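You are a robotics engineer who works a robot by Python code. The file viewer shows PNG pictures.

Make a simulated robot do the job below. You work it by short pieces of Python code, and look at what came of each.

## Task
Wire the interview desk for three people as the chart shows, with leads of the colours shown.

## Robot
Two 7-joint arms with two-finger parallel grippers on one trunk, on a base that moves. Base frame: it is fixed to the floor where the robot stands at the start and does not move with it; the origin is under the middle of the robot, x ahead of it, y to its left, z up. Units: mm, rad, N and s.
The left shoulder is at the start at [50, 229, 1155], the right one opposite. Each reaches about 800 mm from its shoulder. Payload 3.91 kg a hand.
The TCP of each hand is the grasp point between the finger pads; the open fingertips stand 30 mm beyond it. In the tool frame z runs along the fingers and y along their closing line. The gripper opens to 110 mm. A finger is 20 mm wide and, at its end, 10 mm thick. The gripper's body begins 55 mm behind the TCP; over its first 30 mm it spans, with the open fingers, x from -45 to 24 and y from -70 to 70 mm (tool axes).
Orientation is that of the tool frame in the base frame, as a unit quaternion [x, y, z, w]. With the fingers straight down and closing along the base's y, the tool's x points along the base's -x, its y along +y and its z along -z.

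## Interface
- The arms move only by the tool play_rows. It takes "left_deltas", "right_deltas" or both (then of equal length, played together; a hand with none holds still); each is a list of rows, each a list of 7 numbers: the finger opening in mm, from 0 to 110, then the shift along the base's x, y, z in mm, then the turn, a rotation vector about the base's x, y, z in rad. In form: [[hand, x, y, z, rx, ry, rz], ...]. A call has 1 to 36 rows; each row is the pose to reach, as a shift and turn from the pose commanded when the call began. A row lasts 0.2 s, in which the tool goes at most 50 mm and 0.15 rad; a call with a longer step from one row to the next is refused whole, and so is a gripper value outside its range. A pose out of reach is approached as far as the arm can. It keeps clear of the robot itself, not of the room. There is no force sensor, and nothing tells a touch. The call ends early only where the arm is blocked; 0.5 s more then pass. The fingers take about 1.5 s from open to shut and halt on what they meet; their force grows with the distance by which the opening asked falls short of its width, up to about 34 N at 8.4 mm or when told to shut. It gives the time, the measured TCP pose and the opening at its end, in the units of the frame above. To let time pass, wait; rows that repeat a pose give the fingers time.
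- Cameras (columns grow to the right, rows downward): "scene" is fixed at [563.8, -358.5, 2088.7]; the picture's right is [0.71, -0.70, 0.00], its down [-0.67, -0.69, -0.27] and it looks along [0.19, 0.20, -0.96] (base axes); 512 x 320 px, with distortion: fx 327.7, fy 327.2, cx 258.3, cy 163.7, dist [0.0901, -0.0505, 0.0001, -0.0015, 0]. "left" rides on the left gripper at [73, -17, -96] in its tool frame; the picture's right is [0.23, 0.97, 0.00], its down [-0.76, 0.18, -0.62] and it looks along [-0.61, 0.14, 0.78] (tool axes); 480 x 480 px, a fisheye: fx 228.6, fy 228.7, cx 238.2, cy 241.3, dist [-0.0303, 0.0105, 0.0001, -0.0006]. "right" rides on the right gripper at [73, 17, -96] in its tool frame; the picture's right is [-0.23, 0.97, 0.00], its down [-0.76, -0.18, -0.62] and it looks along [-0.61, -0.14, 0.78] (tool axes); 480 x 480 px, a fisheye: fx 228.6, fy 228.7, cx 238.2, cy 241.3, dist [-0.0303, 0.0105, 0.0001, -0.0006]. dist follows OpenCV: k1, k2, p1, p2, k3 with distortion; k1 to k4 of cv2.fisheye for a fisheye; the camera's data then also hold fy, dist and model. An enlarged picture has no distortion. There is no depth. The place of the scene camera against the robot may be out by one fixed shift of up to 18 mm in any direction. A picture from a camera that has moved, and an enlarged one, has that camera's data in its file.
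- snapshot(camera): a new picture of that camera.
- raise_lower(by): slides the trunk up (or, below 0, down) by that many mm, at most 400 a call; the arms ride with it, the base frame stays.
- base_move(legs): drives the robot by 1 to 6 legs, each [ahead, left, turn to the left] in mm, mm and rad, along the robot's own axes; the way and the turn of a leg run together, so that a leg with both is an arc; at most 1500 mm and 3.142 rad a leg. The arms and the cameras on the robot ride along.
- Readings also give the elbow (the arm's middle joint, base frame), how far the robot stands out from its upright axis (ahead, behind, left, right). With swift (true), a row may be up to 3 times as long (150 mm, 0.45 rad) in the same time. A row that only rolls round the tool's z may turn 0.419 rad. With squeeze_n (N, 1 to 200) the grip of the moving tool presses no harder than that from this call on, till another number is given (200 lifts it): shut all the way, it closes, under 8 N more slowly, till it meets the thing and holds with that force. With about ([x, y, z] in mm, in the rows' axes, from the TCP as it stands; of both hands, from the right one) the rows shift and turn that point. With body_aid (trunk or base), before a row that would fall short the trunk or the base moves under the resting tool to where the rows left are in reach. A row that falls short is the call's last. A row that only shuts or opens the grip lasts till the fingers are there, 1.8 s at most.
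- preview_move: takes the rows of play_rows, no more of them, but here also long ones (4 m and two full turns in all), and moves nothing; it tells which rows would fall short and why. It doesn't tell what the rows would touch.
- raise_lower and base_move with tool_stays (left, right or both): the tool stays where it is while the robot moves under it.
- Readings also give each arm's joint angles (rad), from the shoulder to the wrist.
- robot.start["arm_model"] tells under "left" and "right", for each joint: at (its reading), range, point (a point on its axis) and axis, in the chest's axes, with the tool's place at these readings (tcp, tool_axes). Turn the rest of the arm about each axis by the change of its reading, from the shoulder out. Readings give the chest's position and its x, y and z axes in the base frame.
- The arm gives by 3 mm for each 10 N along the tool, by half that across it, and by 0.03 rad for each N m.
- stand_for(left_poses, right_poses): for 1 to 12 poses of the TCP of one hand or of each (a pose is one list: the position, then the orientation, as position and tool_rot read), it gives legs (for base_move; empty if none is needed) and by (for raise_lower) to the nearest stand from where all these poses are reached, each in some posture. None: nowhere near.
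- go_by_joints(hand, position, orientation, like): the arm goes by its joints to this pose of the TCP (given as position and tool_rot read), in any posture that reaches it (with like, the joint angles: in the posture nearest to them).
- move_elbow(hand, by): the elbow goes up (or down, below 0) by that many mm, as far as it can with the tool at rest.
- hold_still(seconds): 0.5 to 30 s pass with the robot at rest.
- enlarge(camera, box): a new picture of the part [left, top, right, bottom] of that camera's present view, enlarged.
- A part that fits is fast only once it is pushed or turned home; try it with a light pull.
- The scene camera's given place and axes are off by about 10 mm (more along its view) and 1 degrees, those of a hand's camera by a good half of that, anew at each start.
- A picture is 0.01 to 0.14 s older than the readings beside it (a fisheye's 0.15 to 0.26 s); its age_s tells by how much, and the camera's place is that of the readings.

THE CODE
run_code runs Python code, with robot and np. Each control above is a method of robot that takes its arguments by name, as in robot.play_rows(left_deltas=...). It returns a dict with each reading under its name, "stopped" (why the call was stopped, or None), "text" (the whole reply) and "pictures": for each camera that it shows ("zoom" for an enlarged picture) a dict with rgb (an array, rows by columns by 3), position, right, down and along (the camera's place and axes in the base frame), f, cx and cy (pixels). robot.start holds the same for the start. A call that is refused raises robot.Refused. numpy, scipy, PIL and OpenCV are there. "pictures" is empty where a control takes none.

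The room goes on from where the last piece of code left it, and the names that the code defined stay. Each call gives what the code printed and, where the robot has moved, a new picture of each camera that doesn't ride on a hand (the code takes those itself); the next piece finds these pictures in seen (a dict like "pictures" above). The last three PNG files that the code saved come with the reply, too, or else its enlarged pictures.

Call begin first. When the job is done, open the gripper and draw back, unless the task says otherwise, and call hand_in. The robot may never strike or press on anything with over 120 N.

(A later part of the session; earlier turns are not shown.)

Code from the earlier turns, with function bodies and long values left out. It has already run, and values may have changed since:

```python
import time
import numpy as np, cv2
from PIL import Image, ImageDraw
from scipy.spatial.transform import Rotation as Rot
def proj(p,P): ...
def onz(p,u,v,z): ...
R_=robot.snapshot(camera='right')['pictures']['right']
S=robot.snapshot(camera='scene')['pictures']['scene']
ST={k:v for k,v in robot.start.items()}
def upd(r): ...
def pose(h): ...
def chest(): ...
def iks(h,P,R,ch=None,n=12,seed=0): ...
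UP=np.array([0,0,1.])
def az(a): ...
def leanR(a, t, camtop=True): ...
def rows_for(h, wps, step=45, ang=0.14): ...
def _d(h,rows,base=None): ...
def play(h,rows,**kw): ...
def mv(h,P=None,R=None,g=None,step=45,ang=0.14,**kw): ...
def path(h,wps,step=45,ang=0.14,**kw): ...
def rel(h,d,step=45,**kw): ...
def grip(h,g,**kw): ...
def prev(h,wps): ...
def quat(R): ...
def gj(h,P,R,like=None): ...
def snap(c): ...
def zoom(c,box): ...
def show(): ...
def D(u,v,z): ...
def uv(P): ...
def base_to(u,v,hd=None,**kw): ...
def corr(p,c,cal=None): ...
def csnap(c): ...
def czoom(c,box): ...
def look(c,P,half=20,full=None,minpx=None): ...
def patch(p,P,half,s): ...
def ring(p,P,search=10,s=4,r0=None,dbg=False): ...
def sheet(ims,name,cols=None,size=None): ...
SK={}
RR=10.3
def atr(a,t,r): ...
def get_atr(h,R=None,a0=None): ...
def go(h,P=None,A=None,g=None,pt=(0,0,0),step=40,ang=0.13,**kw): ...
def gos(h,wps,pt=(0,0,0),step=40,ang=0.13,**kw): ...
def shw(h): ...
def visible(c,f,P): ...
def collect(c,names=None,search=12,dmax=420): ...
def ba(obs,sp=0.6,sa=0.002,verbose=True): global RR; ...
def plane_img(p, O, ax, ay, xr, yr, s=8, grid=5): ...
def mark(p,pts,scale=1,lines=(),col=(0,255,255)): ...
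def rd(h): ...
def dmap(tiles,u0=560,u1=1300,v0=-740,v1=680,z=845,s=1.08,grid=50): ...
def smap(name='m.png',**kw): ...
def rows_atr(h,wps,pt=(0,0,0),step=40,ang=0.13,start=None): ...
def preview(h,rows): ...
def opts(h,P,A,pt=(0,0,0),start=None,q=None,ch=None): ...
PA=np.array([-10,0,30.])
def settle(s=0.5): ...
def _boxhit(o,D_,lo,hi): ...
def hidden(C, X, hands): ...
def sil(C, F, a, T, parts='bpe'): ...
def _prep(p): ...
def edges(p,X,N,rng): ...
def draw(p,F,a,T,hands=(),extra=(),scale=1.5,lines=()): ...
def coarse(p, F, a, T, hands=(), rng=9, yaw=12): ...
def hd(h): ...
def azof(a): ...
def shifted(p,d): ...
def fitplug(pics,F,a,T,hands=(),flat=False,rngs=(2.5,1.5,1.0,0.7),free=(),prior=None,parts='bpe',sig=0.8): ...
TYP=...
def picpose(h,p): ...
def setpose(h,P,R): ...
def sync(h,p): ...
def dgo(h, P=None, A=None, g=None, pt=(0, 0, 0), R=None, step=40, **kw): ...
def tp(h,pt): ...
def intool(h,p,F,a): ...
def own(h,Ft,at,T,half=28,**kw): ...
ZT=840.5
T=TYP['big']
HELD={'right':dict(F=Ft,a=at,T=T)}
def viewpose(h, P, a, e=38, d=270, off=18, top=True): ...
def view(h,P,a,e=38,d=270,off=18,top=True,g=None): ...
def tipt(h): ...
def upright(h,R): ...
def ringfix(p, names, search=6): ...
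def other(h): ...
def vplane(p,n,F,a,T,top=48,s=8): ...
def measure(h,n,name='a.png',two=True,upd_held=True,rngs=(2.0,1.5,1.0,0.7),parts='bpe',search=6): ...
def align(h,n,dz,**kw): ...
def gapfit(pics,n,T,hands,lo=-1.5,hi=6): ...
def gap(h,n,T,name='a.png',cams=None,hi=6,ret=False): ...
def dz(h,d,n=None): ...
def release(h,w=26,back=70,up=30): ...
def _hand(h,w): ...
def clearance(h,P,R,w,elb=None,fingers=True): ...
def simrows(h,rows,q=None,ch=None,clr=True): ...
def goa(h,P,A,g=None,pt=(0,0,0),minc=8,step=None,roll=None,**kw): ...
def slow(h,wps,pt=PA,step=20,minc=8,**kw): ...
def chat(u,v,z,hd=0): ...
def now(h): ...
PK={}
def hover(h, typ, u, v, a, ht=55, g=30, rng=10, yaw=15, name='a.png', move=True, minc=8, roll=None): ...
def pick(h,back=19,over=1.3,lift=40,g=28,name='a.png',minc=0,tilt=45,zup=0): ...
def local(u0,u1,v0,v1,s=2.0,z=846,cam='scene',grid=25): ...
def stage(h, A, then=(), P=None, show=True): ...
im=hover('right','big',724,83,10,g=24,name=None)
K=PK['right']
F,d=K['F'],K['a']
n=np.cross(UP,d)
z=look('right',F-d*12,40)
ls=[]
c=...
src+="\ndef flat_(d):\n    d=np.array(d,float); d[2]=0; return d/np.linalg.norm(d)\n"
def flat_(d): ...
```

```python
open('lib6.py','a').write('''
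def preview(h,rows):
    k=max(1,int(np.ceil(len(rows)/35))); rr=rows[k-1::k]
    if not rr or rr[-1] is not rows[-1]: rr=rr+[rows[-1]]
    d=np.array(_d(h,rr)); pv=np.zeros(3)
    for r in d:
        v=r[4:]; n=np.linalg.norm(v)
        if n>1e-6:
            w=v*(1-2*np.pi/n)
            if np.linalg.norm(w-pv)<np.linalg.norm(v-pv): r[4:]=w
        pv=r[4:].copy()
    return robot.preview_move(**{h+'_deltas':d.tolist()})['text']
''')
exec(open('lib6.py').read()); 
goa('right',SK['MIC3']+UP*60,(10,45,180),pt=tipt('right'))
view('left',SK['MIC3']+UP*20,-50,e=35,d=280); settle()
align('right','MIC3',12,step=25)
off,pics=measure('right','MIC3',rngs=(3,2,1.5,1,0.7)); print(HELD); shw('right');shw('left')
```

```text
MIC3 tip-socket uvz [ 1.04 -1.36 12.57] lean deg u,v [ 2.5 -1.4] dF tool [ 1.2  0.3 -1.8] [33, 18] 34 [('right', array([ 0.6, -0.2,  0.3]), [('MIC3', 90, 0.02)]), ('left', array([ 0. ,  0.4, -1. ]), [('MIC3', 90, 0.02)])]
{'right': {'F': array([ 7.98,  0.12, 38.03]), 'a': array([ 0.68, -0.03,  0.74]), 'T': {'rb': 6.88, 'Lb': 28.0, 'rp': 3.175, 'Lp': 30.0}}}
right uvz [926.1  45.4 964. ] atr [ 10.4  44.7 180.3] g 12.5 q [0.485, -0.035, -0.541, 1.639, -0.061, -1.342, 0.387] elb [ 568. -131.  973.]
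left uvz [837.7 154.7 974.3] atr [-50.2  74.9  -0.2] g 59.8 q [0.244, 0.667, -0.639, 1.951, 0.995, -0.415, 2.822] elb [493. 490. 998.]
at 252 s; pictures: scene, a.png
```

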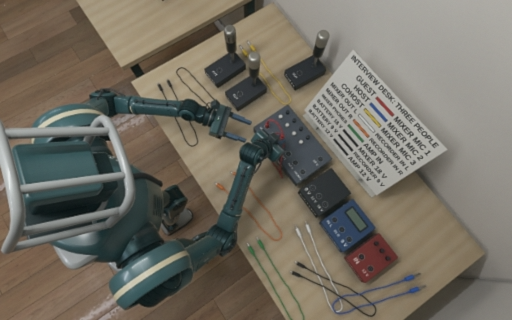

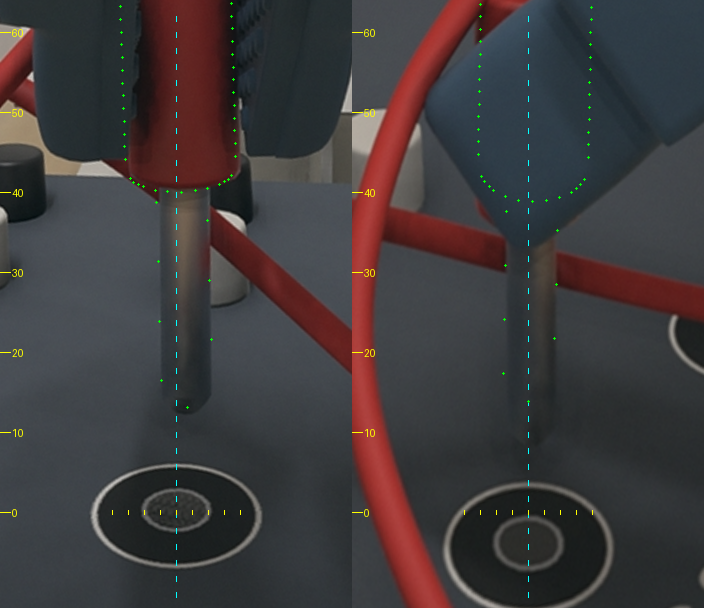

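```python
open('lib6.py','a').write('''
def measure(h,n,name='a.png',two=True,upd_held=True,rngs=(2.0,1.5,1.0,0.7),parts='bpe',search=6,sF=2.0,sA=2.0,ret=False):
    H=HELD[h]; T=H['T']; f=csnap(h); P,R=picpose(h,f); F=P+R@H['F']; mid=(F-R@H['a']*18+SK[n]-UP*3)/2; half=max(26,np.linalg.norm(F-R@H['a']*24-SK[n])/2+8)
    z=look(h,mid,half,f); P,R=picpose(h,z); z,d,rs=ringfix(z,[n],search); d2=None
    if d is not None: P=P+d
    pics=[z]; infos=[(None if d is None else d.round(1),rs)]
    if two:
        z2=look(other(h) if two is True else two,mid,half+4); z2,d2,rs2=ringfix(z2,[n],search); pics.append(z2); infos.append((None if d2 is None else d2.round(1),rs2))
    hands=[(P,R,ST[h+'_grip_width']-0.6)]
    F0=P+R@H['F']; a0=R@H['a']
    def pr(F,a):
        dF=R.T@(F-F0); da=R.T@(a-a0); Ft=R.T@(F-P); at=R.T@a
        return 0.15*np.r_[dF[0]/sF,dF[2]/sF,Ft[1]/0.4,np.degrees(at[1])/0.4,np.degrees(da[[0,2]])/sA]*2
    F,a,_,info=fitplug(pics,F0,a0,T,hands,rngs=rngs,prior=pr,sig=0.02 if (d is not None and two and d2 is not None) else 1.5,parts=parts)
    setpose(h,P,R); tip=F+a*T['Lp']; off=uv(tip-SK[n])
    print(n,'tip',off.round(2),'lean',np.degrees(uv(a)[:2]).round(1),'Ft',(R.T@(F-P)).round(1),'dF',(R.T@(F-F0)).round(1),info['n'],info['good'],infos)
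    if upd_held: H['F']=R.T@(F-P); H['a']=R.T@a
    pics=[shifted(p,s) for p,s in zip(pics,info['sh'])]; H['pics']=pics; H['off']=off; H['ring']=d is not None
    ims=[vplane(p,n,F,a,T,top=int(max(40,off[2]+T['Lp']+22))) for p in pics]
    if name: sheet(ims,name)
    return ims if ret else off
''')
exec(open('lib6.py').read())
HELD['right'].update(F=np.array([7.,0,39.]),a=np.array([.707,0,.707]))
view('left',SK['MIC3']+UP*25,-75,e=40,d=280); settle()
measure('right','MIC3',rngs=(2.5,2,1.5,1,0.7)); print(HELD['right']['F'],HELD['right']['a'])
```

```text
MIC3 tip [ 4.45 -0.36 12.54] lean [4.1 0.9] Ft [ 6.5 -0.7 39.8] dF [-0.5 -0.7  0.8] [32, 26] 42 [(array([ 0.8, -0.2,  0.2]), [('MIC3', 90, 0.02)]), (array([ 1.9,  0.7, -1.7]), [('MIC3', 74, 0.02)])]
[ 6.46 -0.66 39.84] [ 0.65 -0.    0.76]
at 253 s; pictures: scene, a.png
```

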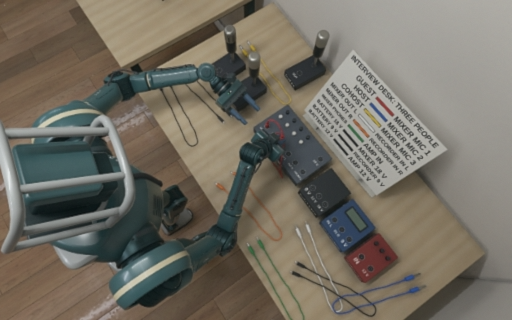

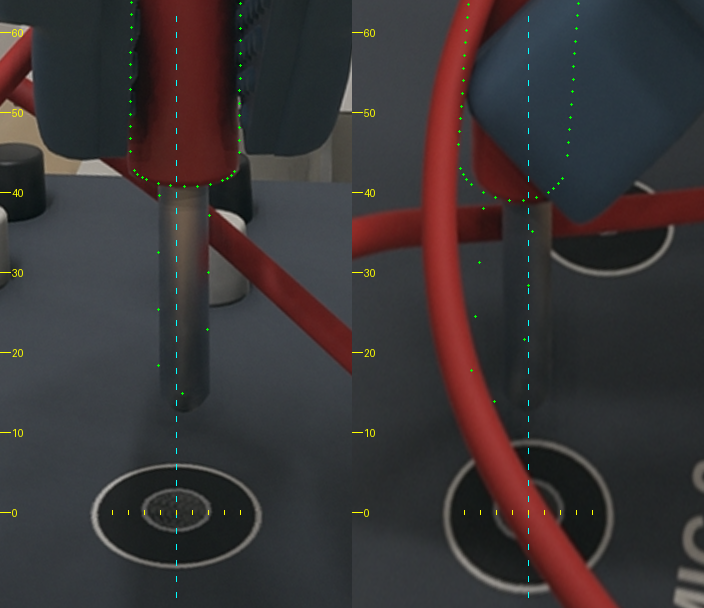

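```python
open('lib6.py','a').write('''
def gscore(p,X,N,Sh,e=0.3):
    G=_prep(p)
    q1=proj(p,Sh[:,None]+(X+N*e)[None]).astype(np.float32); q2=proj(p,Sh[:,None]+(X-N*e)[None]).astype(np.float32)
    d=np.linalg.norm(cv2.remap(G,q1[...,0],q1[...,1],cv2.INTER_LINEAR,borderMode=cv2.BORDER_REPLICATE)-cv2.remap(G,q2[...,0],q2[...,1],cv2.INTER_LINEAR,borderMode=cv2.BORDER_REPLICATE),axis=2)
    return np.log1p(np.minimum(d,30)/2.5)
def search_held(pics,P,R,H,w,rh=3.0,rs=2.5,rt=4,sF=2.0,sA=2.0):
    T=H['T']; F0=H['F'].copy(); a0=H['a'].copy(); a0[1]=0; a0/=np.linalg.norm(a0); F0[1]=0; ey=np.array([0,1.,0]); hands=[(P,R,w-0.6)]
    cur=np.zeros(5)  # h,s,y,theta,phi
    G0=F0-a0*18
    def geom(th,ph):
        a=Rot.from_rotvec(ey*np.radians(th)).apply(a0)+ey*np.radians(ph); a/=np.linalg.norm(a); return G0+a*18,a
    eh=np.cross(ey,a0)
    for stage,(dh,ds,dy,dt,dp) in enumerate([((rh,.25),(rs,.35),(.9,.3),(rt,1),(0,1)),((.4,.1),(.5,.1),(.4,.1),(1,.5),(.5,.5))]):
        g=lambda c,d: c+np.arange(-round(d[0]/d[1]),round(d[0]/d[1])+1)*d[1]
        A,B,C=[x.ravel() for x in np.meshgrid(g(cur[0],dh),g(cur[1],ds),g(cur[2],dy))]
        Sh=(A[:,None]*eh+B[:,None]*a0+C[:,None]*ey)@R.T; best=None; c0=(cur[0]*eh+cur[1]*a0+cur[2]*ey)@R.T
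        for th in g(cur[3],dt):
          for ph in g(cur[4],dp):
            F,a=geom(th,ph); sc=-1.0*((A/sF)**2+(B/sF)**2+(C/0.6)**2+(th/sA)**2+(ph/0.6)**2)
            for p in pics:
                Cc=np.array(p['position']); X,N,K=sil(Cc,P+R@F,R@a,T); ok=~hidden(Cc,X+c0+N*0.3,hands)
                sc=sc+(gscore(p,X[ok],N[ok],Sh)*np.array([1,0.9,1.0])[K[ok]]).sum(1)
            i=sc.argmax()
            if best is None or sc[i]>best[0]: best=(sc[i],np.array([A[i],B[i],C[i],th,ph]))
        cur=best[1]
    F,a=geom(cur[3],cur[4]); return F+cur[0]*eh+cur[1]*a0+cur[2]*ey,a,cur,best[0]
def measure(h,n,name='a.png',two=True,upd_held=True,search=6,ret=False,**kw):
    H=HELD[h]; T=H['T']; f=csnap(h); P,R=picpose(h,f); F=P+R@H['F']; mid=(F-R@H['a']*18+SK[n]-UP*3)/2; half=max(26,np.linalg.norm(F-R@H['a']*24-SK[n])/2+8)
    z=look(h,mid,half,f); P,R=picpose(h,z); z,d,rs=ringfix(z,[n],search); d2=None
    if d is not None: P=P+d
    pics=[z]; infos=[(None if d is None else d.round(1),rs)]
    if two:
        z2=look(other(h) if two is True else two,mid,half+4); z2,d2,rs2=ringfix(z2,[n],search); pics.append(z2); infos.append((None if d2 is None else d2.round(1),rs2))
    use=pics if (d is not None and d2 is not None) else pics[:1]
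    if len(use)==1: kw={**dict(rh=0,rt=0),**kw}
    Ft,at,cur,sc=search_held(use,P,R,H,ST[h+'_grip_width'],**kw); F=P+R@Ft; a=R@at
    setpose(h,P,R); tip=F+a*T['Lp']; off=uv(tip-SK[n])
    print(n,'tip',off.round(2),'lean',np.degrees(uv(a)[:2]).round(1),'Ft',Ft.round(1),'h,s,y,th,ph',cur.round(1),round(sc),infos)
    if upd_held: H['F']=Ft; H['a']=at
    H['pics']=pics; H['off']=off; H['ring']=d is not None; H['cur']=cur
    ims=[vplane(p,n,F,a,T,top=int(max(40,off[2]+T['Lp']+22))) for p in pics]
    if name: sheet(ims,name)
    return ims if ret else off
''')
exec(open('lib6.py').read())
HELD['right'].update(F=np.array([7.,0,39.]),a=np.array([.707,0,.707]))
t0=time.time(); measure('right','MIC3'); print(time.time()-t0)
```

```text
MIC3 tip [ 0.34 -0.83 12.79] lean [-0.3  0.2] Ft [ 7.5 -0.4 38.3] h,s,y,th,ph [ 0.8 -0.1 -0.4  0.   0. ] 110 [(array([ 0.8, -0.2,  0.2]), [('MIC3', 90, 0.02)]), (array([ 1.9,  0.7, -1.7]), [('MIC3', 74, 0.02)])]
4.00633430480957
at 253 s; pictures: a.png
```

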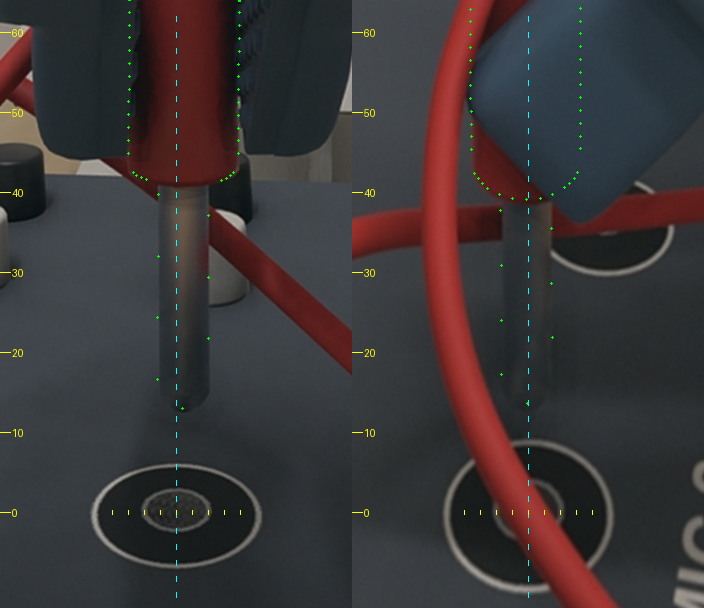

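```python
goa('right',D(920,30,1050),(10,50,180),pt=PA)
goa('left',D(720,330,1150),(-40,70,0))
goa('right',D(860,-60,1150),(10,60,180),pt=PA)
base_to(455,330); shw('right'); shw('left'); print(now('left'),now('right'))
goa('right',D(1010,205,1270),(15,70,180),pt=PA,step=25); settle()
sheet([snap('left'),snap('right')],'a.png',size=600)
```

```text
Traceback (most recent call last):
  File "code57", line 3, in <module>
    goa('left',D(720,330,1150),(-40,70,0))
    ~~~^^^^^^^^^^^^^^^^^^^^^^^^^^^^^^^^^^^
RuntimeError: no way: [(0, (31.7, 0.07, array([ 1.08,  1.88, -1.28,  2.44,  2.37, -0.18,  2.27]), array([ 351.,  610., 1281.]), 0.51, (73, 'cohost'))), (360, (43.4, 0.03, array([-1.12,  1.35,  1.03,  2.48,  1.28, -0.37, -2.97]), array([ 374.,  615., 1209.]), 0.69, (49, 'cohost'))), (-360, (60.7, 0.03, array([ 1.17,  1.16, -1.61,  1.83,  2.83, -0.36,  2.95]), array([ 547.,  583., 1184.]), 0.35, (52, 'cohost')))]
at 254 s; pictures: scene
```

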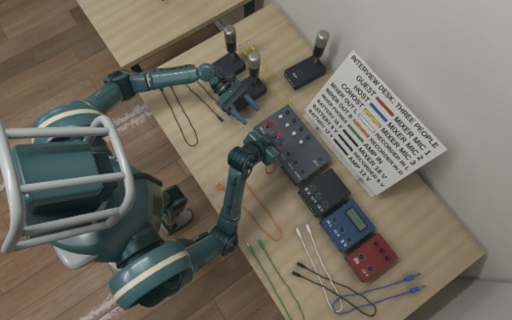

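```python
shw('left')
goa('left',D(800,240,1160),(-60,65,0))
goa('right',D(860,-60,1150),(10,55,180),pt=PA)
base_to(455,330); shw('right'); shw('left'); print(now('left'),now('right'))
goa('right',D(1010,205,1270),(15,65,180),pt=PA,step=25); settle()
sheet([snap('left'),snap('right')],'a.png',size=600)
```

```text
left uvz [890.5 193.3 990.3] atr [-74.8  69.9   0. ] g 59.8 q [0.6, 0.672, -0.667, 1.508, 1.909, -0.923, 1.969] elb [ 569.  491. 1042.]
base at [ 454.95  329.55 1239.  ] [505.4, 247.9, -0.181]
right uvz [ 924.6  181.8 1158.7] atr [ 10.1  55.  180. ] g 12.5 q [0.578, 0.089, -0.283, 2.335, 0.131, -1.904, 0.232] elb [689.  76. 988.]
left uvz [ 894.   488.1 1156.7] atr [-60.2  65.2  -0. ] g 59.8 q [0.682, 1.203, -0.569, 2.208, 1.698, -0.745, 2.85] elb [ 604.  839. 1154.]
[(77, 'host'), (170, 'cohost'), (251, 'desk')] [(86, 'desk'), (129, 'cohost'), (168, 'mixer')]
at 263 s; pictures: scene, a.png
```

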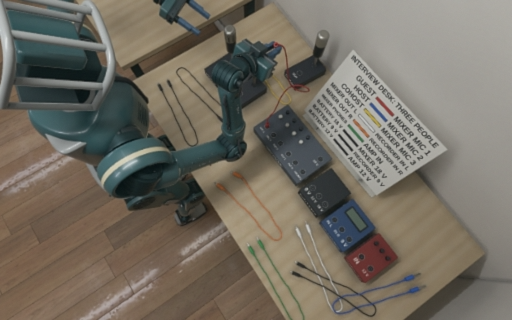

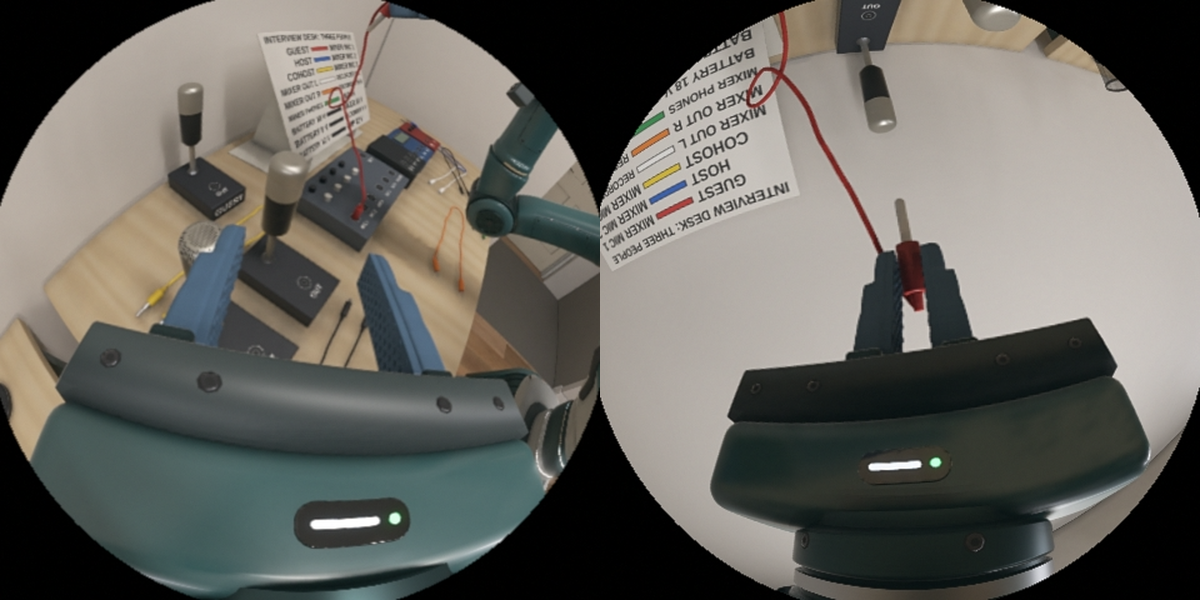

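```python
upd(robot.move_elbow(hand='right',by=120)); shw('right')
goa('right',D(1120,235,1080),(20,48,180),pt=PA,step=25)
goa('right',SK['GUEST']+UP*50,(20,45,180),pt=tipt('right'),step=20); shw('right'); print(now('right'))
for a_,e,d in ((-55,45,420),(-50,45,450),(-45,42,480)):
    Pt,A=viewpose('left',SK['GUEST']+UP*20,a_,e,d); o=opts('left',Pt,A)[0]; print(a_,uv(Pt).round(),A,o[0],o[1])
settle(); sheet([snap('left'),snap('right')],'a.png',size=600)
```

```text
right uvz [ 979.4  195.7 1274.5] atr [ 14.8  65.1 179.9] g 12.5 q [1.297, 0.67, -0.82, 2.108, 0.724, -1.484, 0.836] elb [ 745.  -84. 1181.]
right uvz [1174.6  251.4  991.9] atr [ 20.4  45.1 180.4] g 12.5 q [1.147, 0.183, -1.045, 0.899, 0.775, -0.857, 0.295] elb [ 786.   56. 1120.]
[(35, 'guest'), (48, 'chart'), (48, 'cohost')]
-55 [1042.  444. 1090.] (-55, 65, 0) 0 (0.0, 0.14, array([ 0.81,  0.68, -0.68,  1.67,  1.41, -0.85,  2.73]), array([ 702.,  740., 1078.]), 0.13, (10, 'host'))
-50 [1012.  446. 1111.] (-50, 65, 0) 0 (0.0, 0.04, array([ 0.62,  0.54, -0.37,  1.87,  1.11, -1.08,  2.88]), array([ 684.,  708., 1030.]), 0.24, (26, 'host'))
-45 [ 973.  453. 1117.] (-45, 68, 0) 360 (0.0, 0.27, array([ 1.44,  1.09, -1.58,  2.08,  0.85, -0.37, -2.48]), array([ 673.,  820., 1216.]), 0.12, (-1, 'host'))
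at 270 s; pictures: scene, a.png
```

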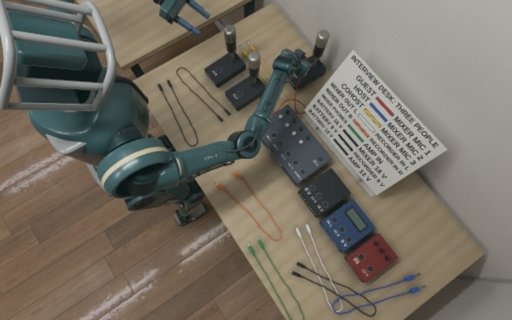

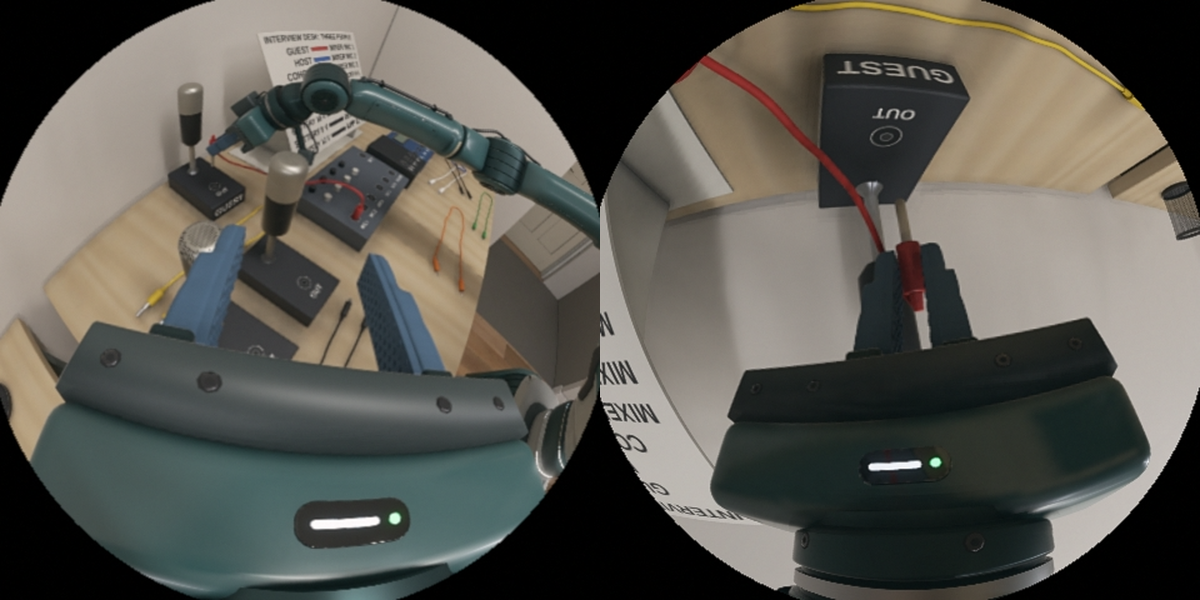

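```python
z=look('right',SK['GUEST'],25); sync('right',z); r=ring(z,SK['GUEST'],7.9); C=z['position']; Pn=C+(r['P']-C)*RR/r['r']; print(uv(Pn),uv(SK['GUEST']))
SK['GUEST'][:2]=(Pn[:2]*2+SK['GUEST'][:2])/3
align('right','GUEST',8,step=15)
measure('right','GUEST',sF=1.0,sA=1.0)
```

```text
[1191.56  256.73  880.26] [1193.62  256.67  879.87]
GUEST tip [0.68 0.19 4.78] lean [-0.8  0.4] Ft [ 7.5 -0.3 38.7] h,s,y,th,ph [-0.5  0.2 -0.5  0.5  0.5] 75 [(array([ 0.8,  0.2, -1.4]), [('GUEST', 86, 0.02)]), (array([-0.5,  1.2,  1.3]), [('GUEST', 80, 0.03)])]
at 272 s; pictures: scene, a.png
```

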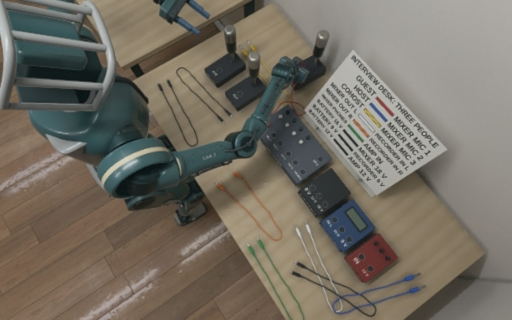

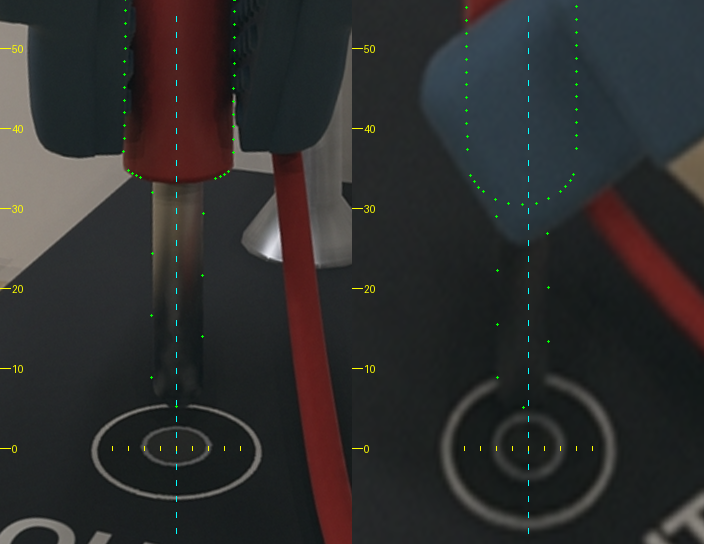

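```python
open('lib6.py','a').write('''
def track(h,n):
    # own camera only: where is the tip, did the plug slip along itself
    F0=HELD[h]['F'].copy(); off=measure(h,n,None,two=False,upd_held=False,rs=2.1,sF=3.0); return off,HELD[h]['cur'][1]
def enter(h,n,tol=0.55):
    H=HELD[h]
    for i in range(4):
        align(h,n,2.2,step=4); off,s=track(h,n)
        if not H['ring']: raise RuntimeError('no ring')
        if np.hypot(*off[:2])<tol: break
    r=dgo(h,SK[n]+UP*off[2],pt=tipt(h),R=pose(h)[1],step=4)
    dz(h,-(off[2]+6),4); robot.hold_still(seconds=0.5); off,s=track(h,n); H['cmd']=-6.0
    return off[2]-0 if off[2]+s*0< -2.2 and abs(s)<1.0 else None
def home(h,n,maxover=12,name='a.png',cams=None):
    H=HELD[h]; T=H['T']; cams=cams or (h,)
    d=T['Lp']+3+H['cmd']; dz(h,-d); over=3; ims=[]
    while True:
        robot.hold_still(seconds=0.5); g,im=gap(h,n,T,None,cams=cams,ret=True,hi=8)
        if (g<0.3 and over>=6) or over>=maxover: break
        dz(h,-3); over+=3
    H['over']=over; H['gap']=g; print('over',over); sheet(im,name); return g
def pulltest(h,n,name='a.png',pull=3):
    H=HELD[h]; T=H['T']; dz(h,H['over']+pull); robot.hold_still(seconds=0.5); g,im=gap(h,n,T,None,cams=(h,),ret=True)
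    dz(h,-pull-5); dz(h,5); settle(); H['over']=0; g2,im2=gap(h,n,T,None,cams=(h,),ret=True); 
    if name: sheet(im+im2,name)
    return g,g2,im+im2
''')
exec(open('lib6.py').read())
e=enter('right','GUEST'); print(e)
if e is not None: home('right','GUEST')
else: measure('right','GUEST')
```

```text
GUEST tip [-2.47 -1.02  2.4 ] lean [-0.8 -1.1] Ft [ 7.8 -0.2 38.4] h,s,y,th,ph [ 0.2  0.  -0.2  1.   0. ] 50 [(array([-1.2,  1. , -0.7]), [('GUEST', 80, 0.02)])]
GUEST tip [-1.16 -1.29  3.09] lean [-0.8 -1. ] Ft [ 7.9 -0.2 38.2] h,s,y,th,ph [ 0.4 -0.1 -0.2  1.   0. ] 50 [(array([-0.5, -0.7, -1. ]), [('GUEST', 81, 0.02)])]
GUEST tip [ 0.46 -0.36  2.04] lean [ 0.1 -0.4] Ft [ 7.7 -0.2 38.5] h,s,y,th,ph [ 0.2  0.  -0.2  0.5  0. ] 50 [(array([ 0.1, -0.1, -2.2]), [('GUEST', 81, 0.02)])]
GUEST tip [-0.56 -1.1   3.05] lean [-0.8 -1. ] Ft [ 7.8 -0.1 38.1] h,s,y,th,ph [ 0.4 -0.2 -0.1  1.   0. ] 49 [(array([ 0.9,  0.9, -1.1]), [('GUEST', 81, 0.02)])]
GUEST tip [ 0.63  0.17 -5.38] lean [ 1.  -0.3] Ft [ 6.9 -0.3 39.2] h,s,y,th,ph [-0.4 -0.1 -0.3 -1.   0. ] 49 [(array([-0.7, -0.8, -1. ]), [('GUEST', 81, 0.03)])]
-5.375660616887558
GUEST gap 3.8 [3.8]
GUEST gap 0.55 [0.55]
GUEST gap 0.0 [0.0]
over 9
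at 283 s; pictures: scene, a.png
```

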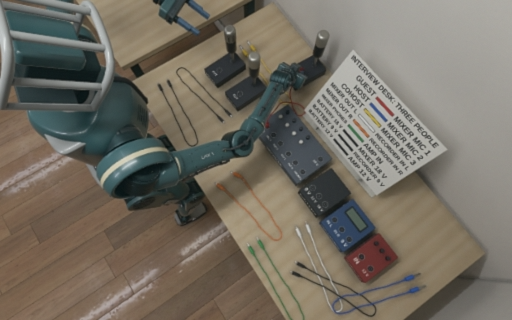

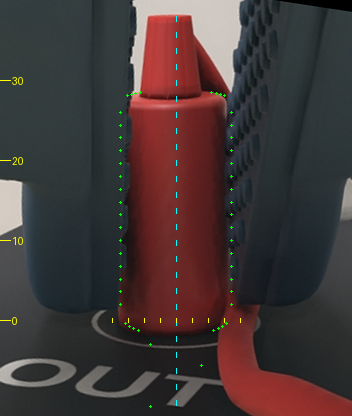

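```python
src=open('lib6.py').read().replace("((.4,.1),(.5,.1),(.4,.1),(1,.5),(.5,.5))]","((.4 if rh else 0,.1),(.5,.1),(.4,.1),(1 if rt else 0,.5),(.5 if rt else 0,.5))]"); open('lib6.py','w').write(src); exec(src)
g,g2,ims=pulltest('right','GUEST',None,pull=2)
if g<0.5:
    release('right',w=26,back=60,up=50); settle()
    z=look('right',SK['GUEST']+UP*15,45); z2,d,rs=ringfix(z,['GUEST']); print(gapfit([z2],'GUEST',T,[]),uv(d))
    sheet(ims+[Image.fromarray(z['rgb']).resize((416,416))],'a.png')
```

```text
GUEST gap 0.0 [0.0]
GUEST gap 0.0 [0.0]
(0.25, [0.25]) [-0.99 -0.29 -0.91]
at 289 s; pictures: scene, a.png
```

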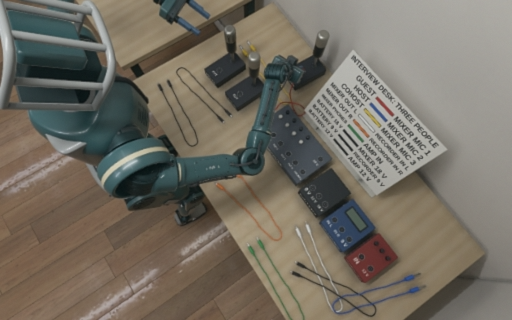

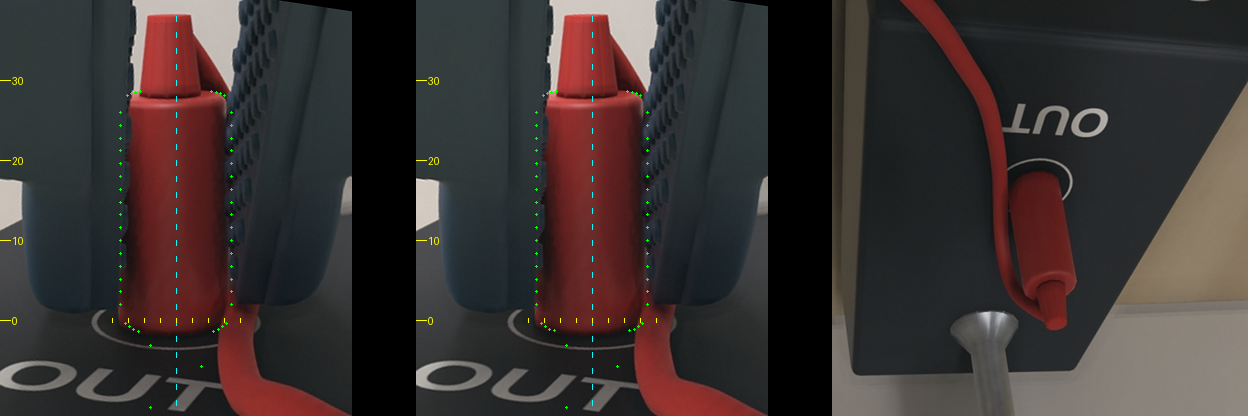

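```python
P,R=pose('right'); goa('right',D(1050,190,1130),(20,50,180))
goa('right',D(900,60,1150),(15,55,180))
base_to(370,150); shw('left'); shw('right')
local(600,1250,-150,620,1.3,grid=50).save('a.png')
```

```text
base at [ 367.58  145.59 1239.9 ] [385.8, 79.1, -0.188]
left uvz [ 806.9  304.9 1156.1] atr [-60.1  65.3   0. ] g 59.8 q [0.681, 1.203, -0.569, 2.208, 1.698, -0.742, 2.848] elb [ 514.  655. 1153.]
right uvz [ 816.5 -120.2 1154.2] atr [ 15.1  55.  180.1] g 26.7 q [0.82, 1.358, -0.667, 2.375, 0.96, -1.044, 0.778] elb [ 475. -386. 1201.]
at 294 s; pictures: scene, a.png
```

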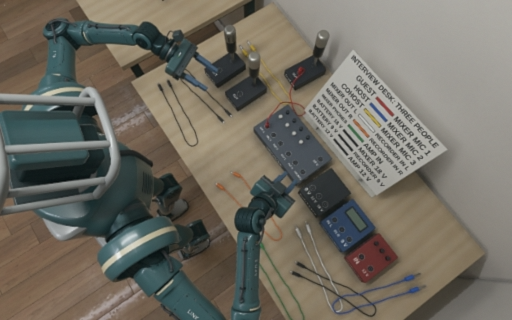

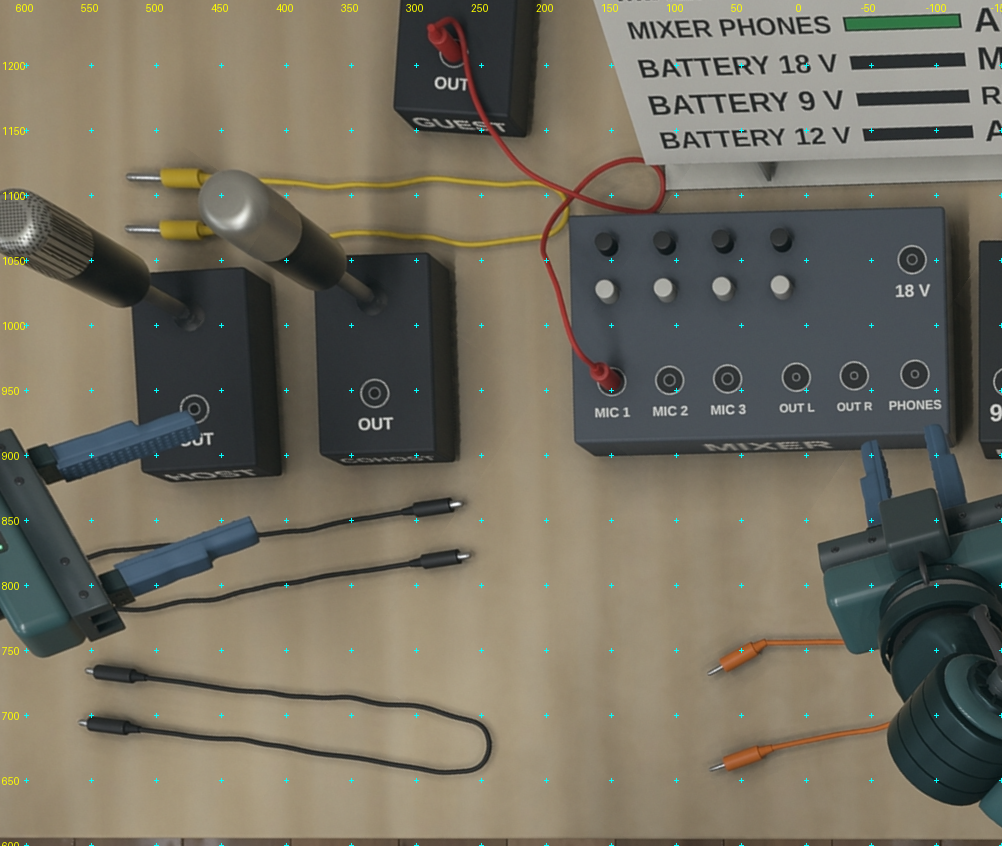

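```python
im=hover('left','dc',820,281,-82,name=None); shw('left')
K=PK['left']; z=look('left',K['F']-K['a']*8,24); sync('left',z)
F,a,T2,info=fitplug([z],K['F'],K['a'],K['T'],[hd('left')],flat=True,free=('rb','Lb','rp')); print(uv(F),T2,info)
sheet([im,draw(z,F,a,T2,scale=1.25)],'a.png')
```

```text
plug F [820.9 265.6 846. ] az -81.2 [64] 53
left uvz [814.9 301.1 925.3] atr [-82.1  45.    0.1] g 29.9 q [0.59, 0.899, -0.845, 1.752, 1.627, -1.025, 2.183] elb [ 547.  605. 1076.]
[820.9  265.7  846.13] {'rb': np.float64(5.6293024041261255), 'Lb': np.float64(27.870127588058498), 'rp': np.float64(2.6671454983307052), 'Lp': 9.5} {'n': [64], 'good': 52, 'sh': array([[0., 0., 0.]])}
at 297 s; pictures: scene, a.png
```

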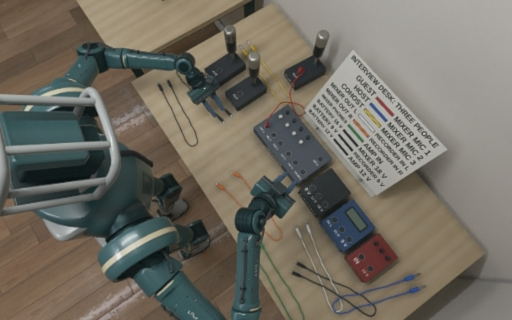

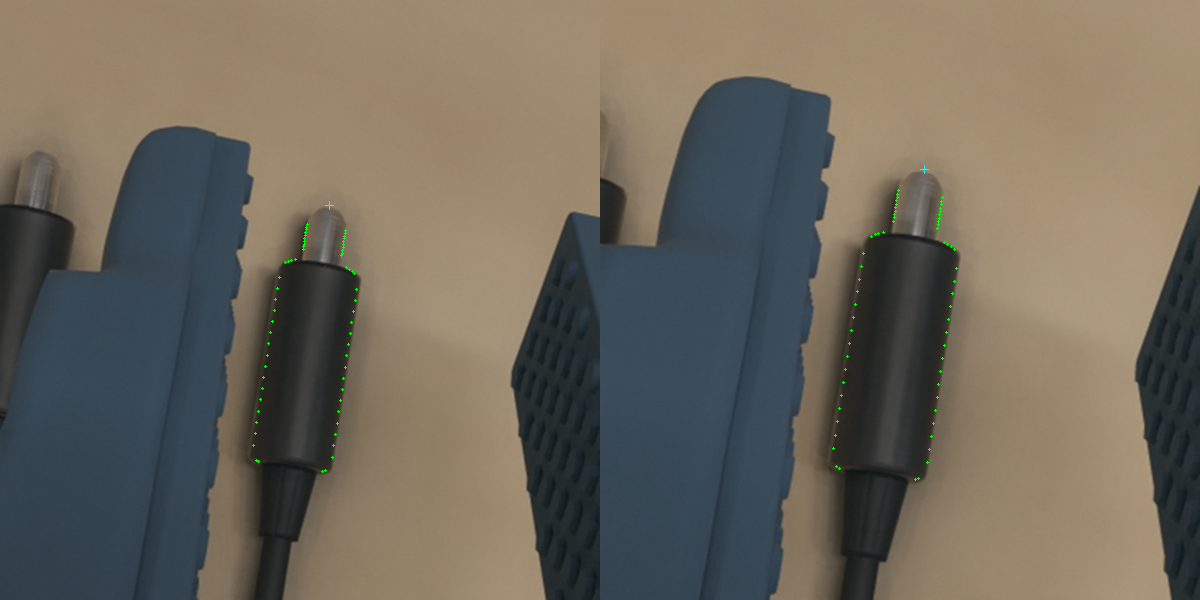

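```python
TYP['dc']['rb']=5.85; TYP['mini']['rb']=5.9
src=open('lib6.py').read().replace("HELD[h]=dict(F=F2+ray_*((Ft-F2)@ray_)*0.7,a=at,T=T)","HELD[h]=dict(F=F2+ray_*((Ft-F2)@ray_)*0.9,a=at,T=T)").replace("def pick(h,back=19,","def pick(h,back=20,"); open('lib6.py','w').write(src); exec(src)
PK['left']['T']=TYP['dc']
pick('left',g=26); shw('left')
```

```text
Traceback (most recent call last):
  File "code65", line 4, in <module>
    PK['left']['T']=TYP['dc']
    ~~^^^^^^^^
KeyError: 'left'
at 297 s; pictures: none, as the robot has not moved
```

```python
src=open('lib6.py').read().replace("PK={}","PK=globals().get('PK',{})"); open('lib6.py','w').write(src); exec(src)
hover('left','dc',820,280,-81,name=None,move=False)
pick('left',g=26); shw('left')
```

```text
plug F [821.1 265.8 846.3] az -81.5 [64] 37
low F [820.6 266.4 846.3] az -81.7 [64] 50 z est [853.4 853.5 853.4]
width 10.4 10.4
in hand [ 8.1  0.  40.1] [ 6.6  0.7 44.4] [ 0.74 -0.03  0.68] [31] 31
left uvz [815.4 300.6 907.7] atr [-81.9  45.2  -0.2] g 10.4 q [0.572, 0.881, -0.867, 1.714, 1.627, -0.988, 2.15] elb [ 547.  603. 1070.]
at 303 s; pictures: scene, a.png
```

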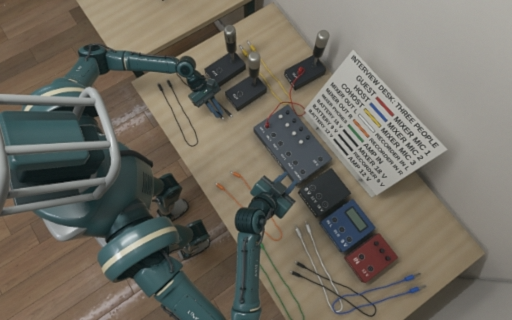

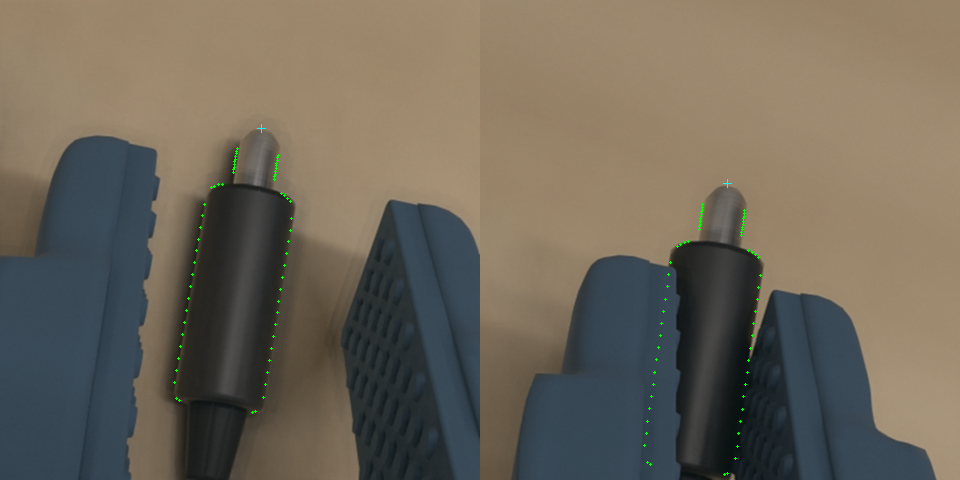

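```python
Rc=corr(R_,'right')
for q in [(205,162),(215,230),(232,300),(183,35),(190,150)]:
    print(q,uv(onz(Rc,q[0]/1.5,q[1]/1.5,0)).round())
Sc=corr(S,'scene')
for q in [(1279,700),(1160,695)]: print(uv(onz(Sc,q[0]/2.5,q[1]/2.5,0)).round())
for q in [(258,218),(155,315)]: print('leg',uv(onz(Rc,q[0]/1.5,q[1]/1.5,0)).round())
```

```text
(205, 162) [ 373. -813.    0.]
(215, 230) [ 660. -824.    0.]
(232, 300) [ 989. -822.    0.]
(183, 35) [-194. -845.    0.]
(190, 150) [ 308. -868.    0.]
[ 1815. -1191.     0.]
[ 1593. -1028.     0.]
leg [ 639. -634.    0.]
leg [ 1020. -1265.     0.]
at 303 s; pictures: none, as the robot has not moved
```

```python
goa('right',D(850,-250,1100),(-30,80,0)); settle(); shw('right')
f=csnap('right')
ls=[[D(1320,-815,z) for z in range(0,1800,50)],[D(u,-815,0) for u in range(300,1321,30)],[D(370,-815,z) for z in range(0,1800,50)],[D(u,-690,ZT) for u in range(605,1306,25)]]
mark(f,[],2,ls).save('a.png')
```

```text
right uvz [ 850.8 -248.1 1100.6] atr [-29.9  80.   -0.2] g 26.7 q [0.785, 1.279, -1.108, 2.231, -0.187, -1.41, -1.494] elb [ 491. -380. 1172.]
at 310 s; pictures: scene, a.png
```

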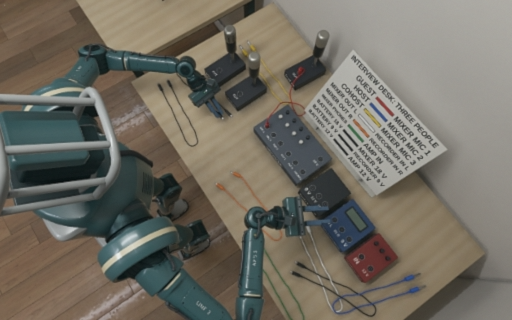

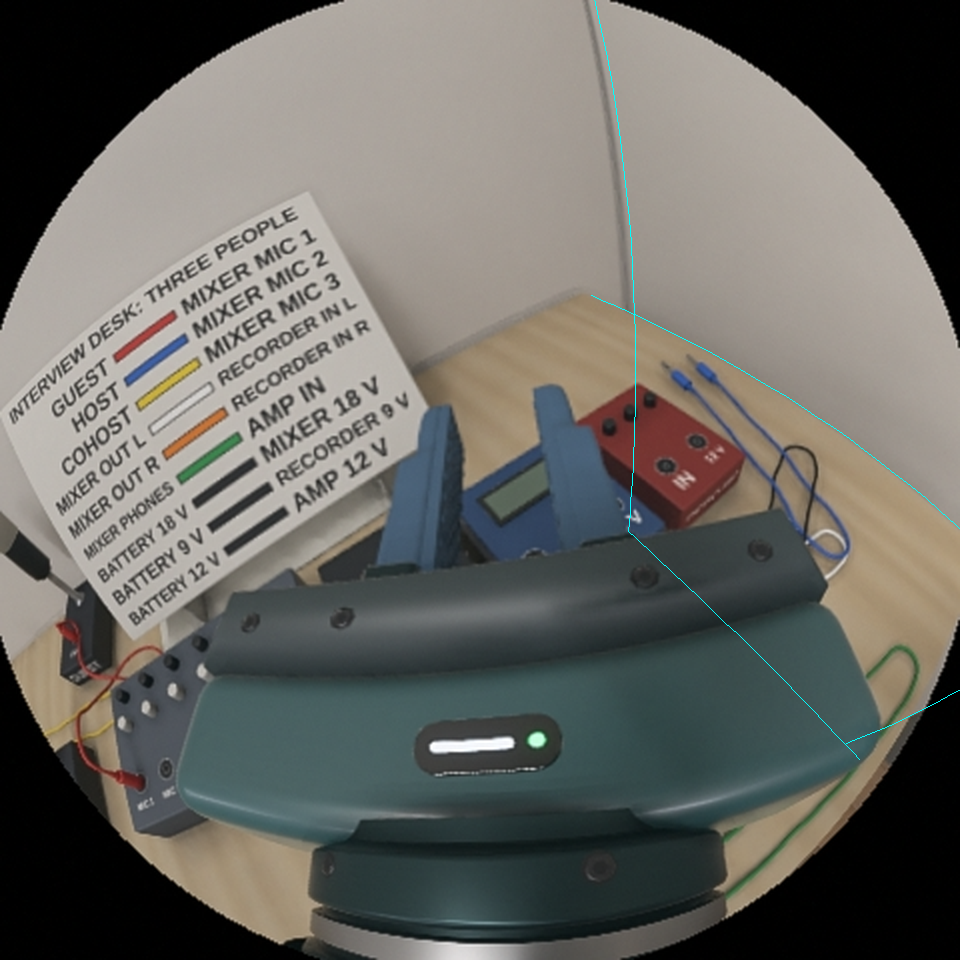

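```python
src=open('lib6.py').read().replace("out['wall']=(1305-Q[:,0]-r).min()","out['wall']=(1305-Q[:,0]-r).min(); out['rwall']=(Q[:,1]-r+800).min()"); open('lib6.py','w').write(src); exec(src)
goa('right',D(850,-230,1130),(10,60,0))
slow('left',[((790,260,960),(-80,45,0)),((780,90,960),(-70,45,0))],step=25)
base_to(370,-110); print(now('left'),now('right'))
slow('left',[((770,-300,970),(-60,45,0))],step=15); shw('left'); shw('right')
local(600,1100,-400,620,1.3,grid=50).save('a.png')
```

```text
base at [ 369.24 -104.27 1239.8 ] [346.4, -162.1, -0.184]
[(93, 'desk'), (113, 'batt'), (127, 'mixer')] [(95, 'rwall'), (226, 'amp'), (230, 'rec')]
Traceback (most recent call last):
  File "code69", line 6, in <module>
    slow('left',[((770,-300,970),(-60,45,0))],step=15); shw('left'); shw('right')
    ~~~~^^^^^^^^^^^^^^^^^^^^^^^^^^^^^^^^^^^^^^^^^^^^^^
RuntimeError: no way (0.0, 0.03, array([ 0.26, -0.37, -0.71,  1.77,  0.11, -1.46,  2.88]), array([509.,  -2., 969.]), 0.23, (57, 'desk'))left hand would fall short: row 8, 9, 10 (row 8: the arm would meet the robot's body; short by 12.0 mm and 0.017 rad; another posture of the arm reaches the last pose; with body_aid the robot looks for a place from which the rows are in reach)
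at 317 s; pictures: scene
```

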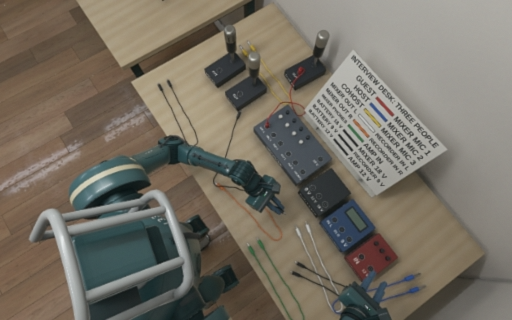

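```python
shw('left'); upd(robot.move_elbow(hand='left',by=120)); shw('left')
local(600,1000,-300,450,1.6,grid=50).save('a.png')
```

```text
left uvz [ 779.3 -144.5  989.5] atr [-69.8  44.9  -0.2] g 10.4 q [0.555, 0.353, -0.829, 2.014, 0.827, -1.281, 3.016] elb [594. 214. 996.]
left uvz [ 779.2 -144.8  989.4] atr [-69.9  44.8  -0.3] g 10.4 q [0.555, 0.353, -0.829, 2.014, 0.827, -1.281, 3.016] elb [594. 214. 996.]
at 318 s; pictures: scene, a.png
```

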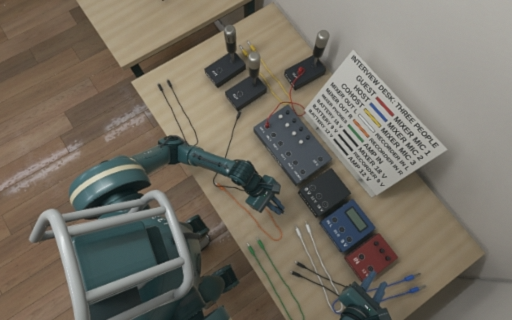

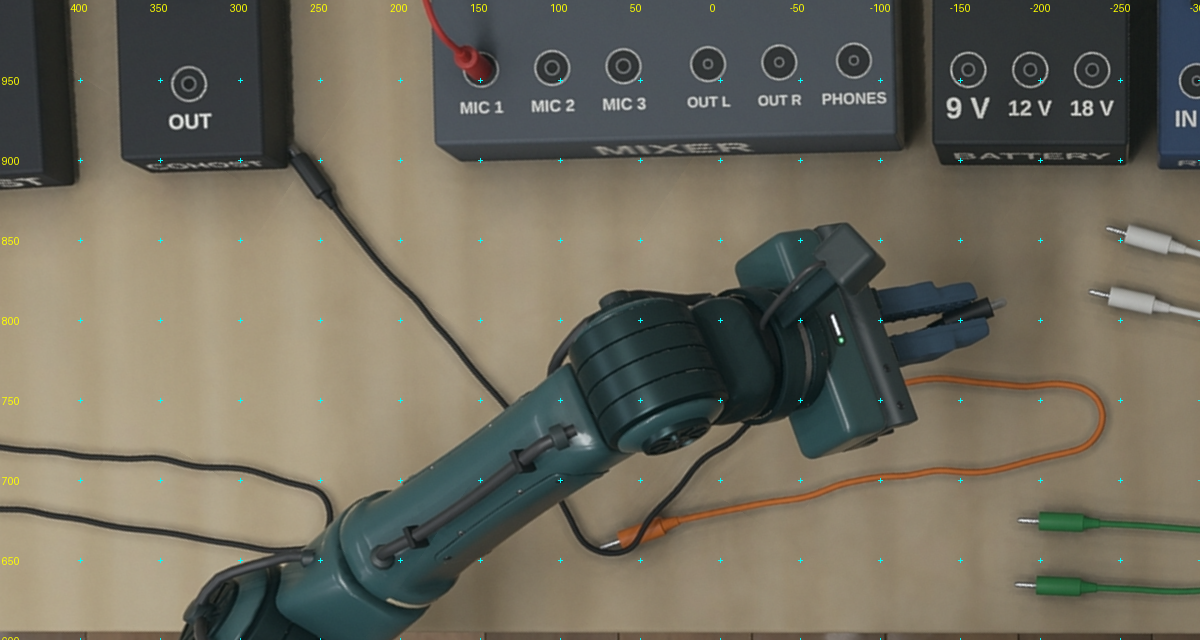

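```python
goa('left',D(760,-170,1150),(-60,70,0),pt=PA,step=20); shw('left')
goa('left',D(730,-200,1280),(-60,85,0),pt=PA,step=12); settle(); shw('left')
local(600,1000,-300,450,1.6,grid=50).save('a.png')
```

```text
left uvz [ 745.3 -149.9 1168.6] atr [-59.8  69.9  -0. ] g 10.4 q [0.379, -0.103, -0.457, 2.393, 0.559, -1.573, 3.011] elb [552.  82. 965.]
left uvz [ 715.1 -175.3 1293.3] atr [-60.  85.  -0.] g 10.4 q [2.196, 0.592, -1.838, 2.435, 0.18, -0.693, -1.189] elb [ 650.  279. 1394.]
at 333 s; pictures: scene, a.png
```

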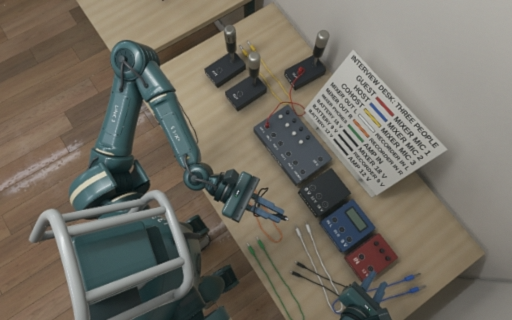

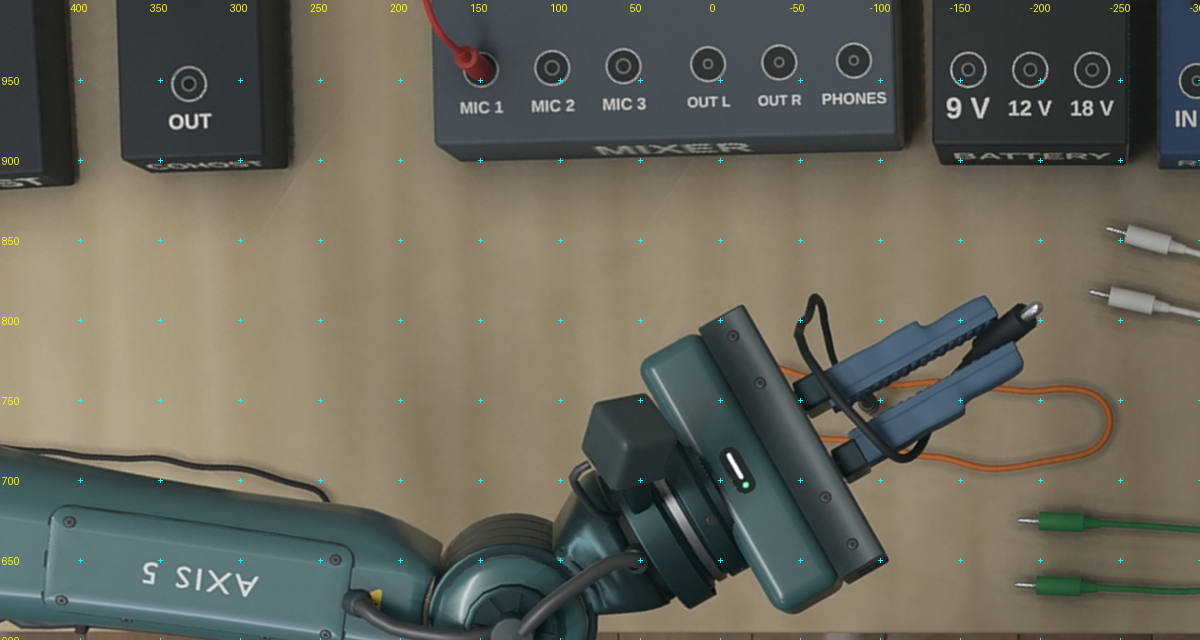

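```python
goa('right',D(800,-480,1050),(50,90,0)); settle()
f=csnap('right'); sheet([f,look('right',D(730,-130,1080),260,f),snap('left')],'a.png',size=500)
```

```text
at 339 s; pictures: scene, a.png
```

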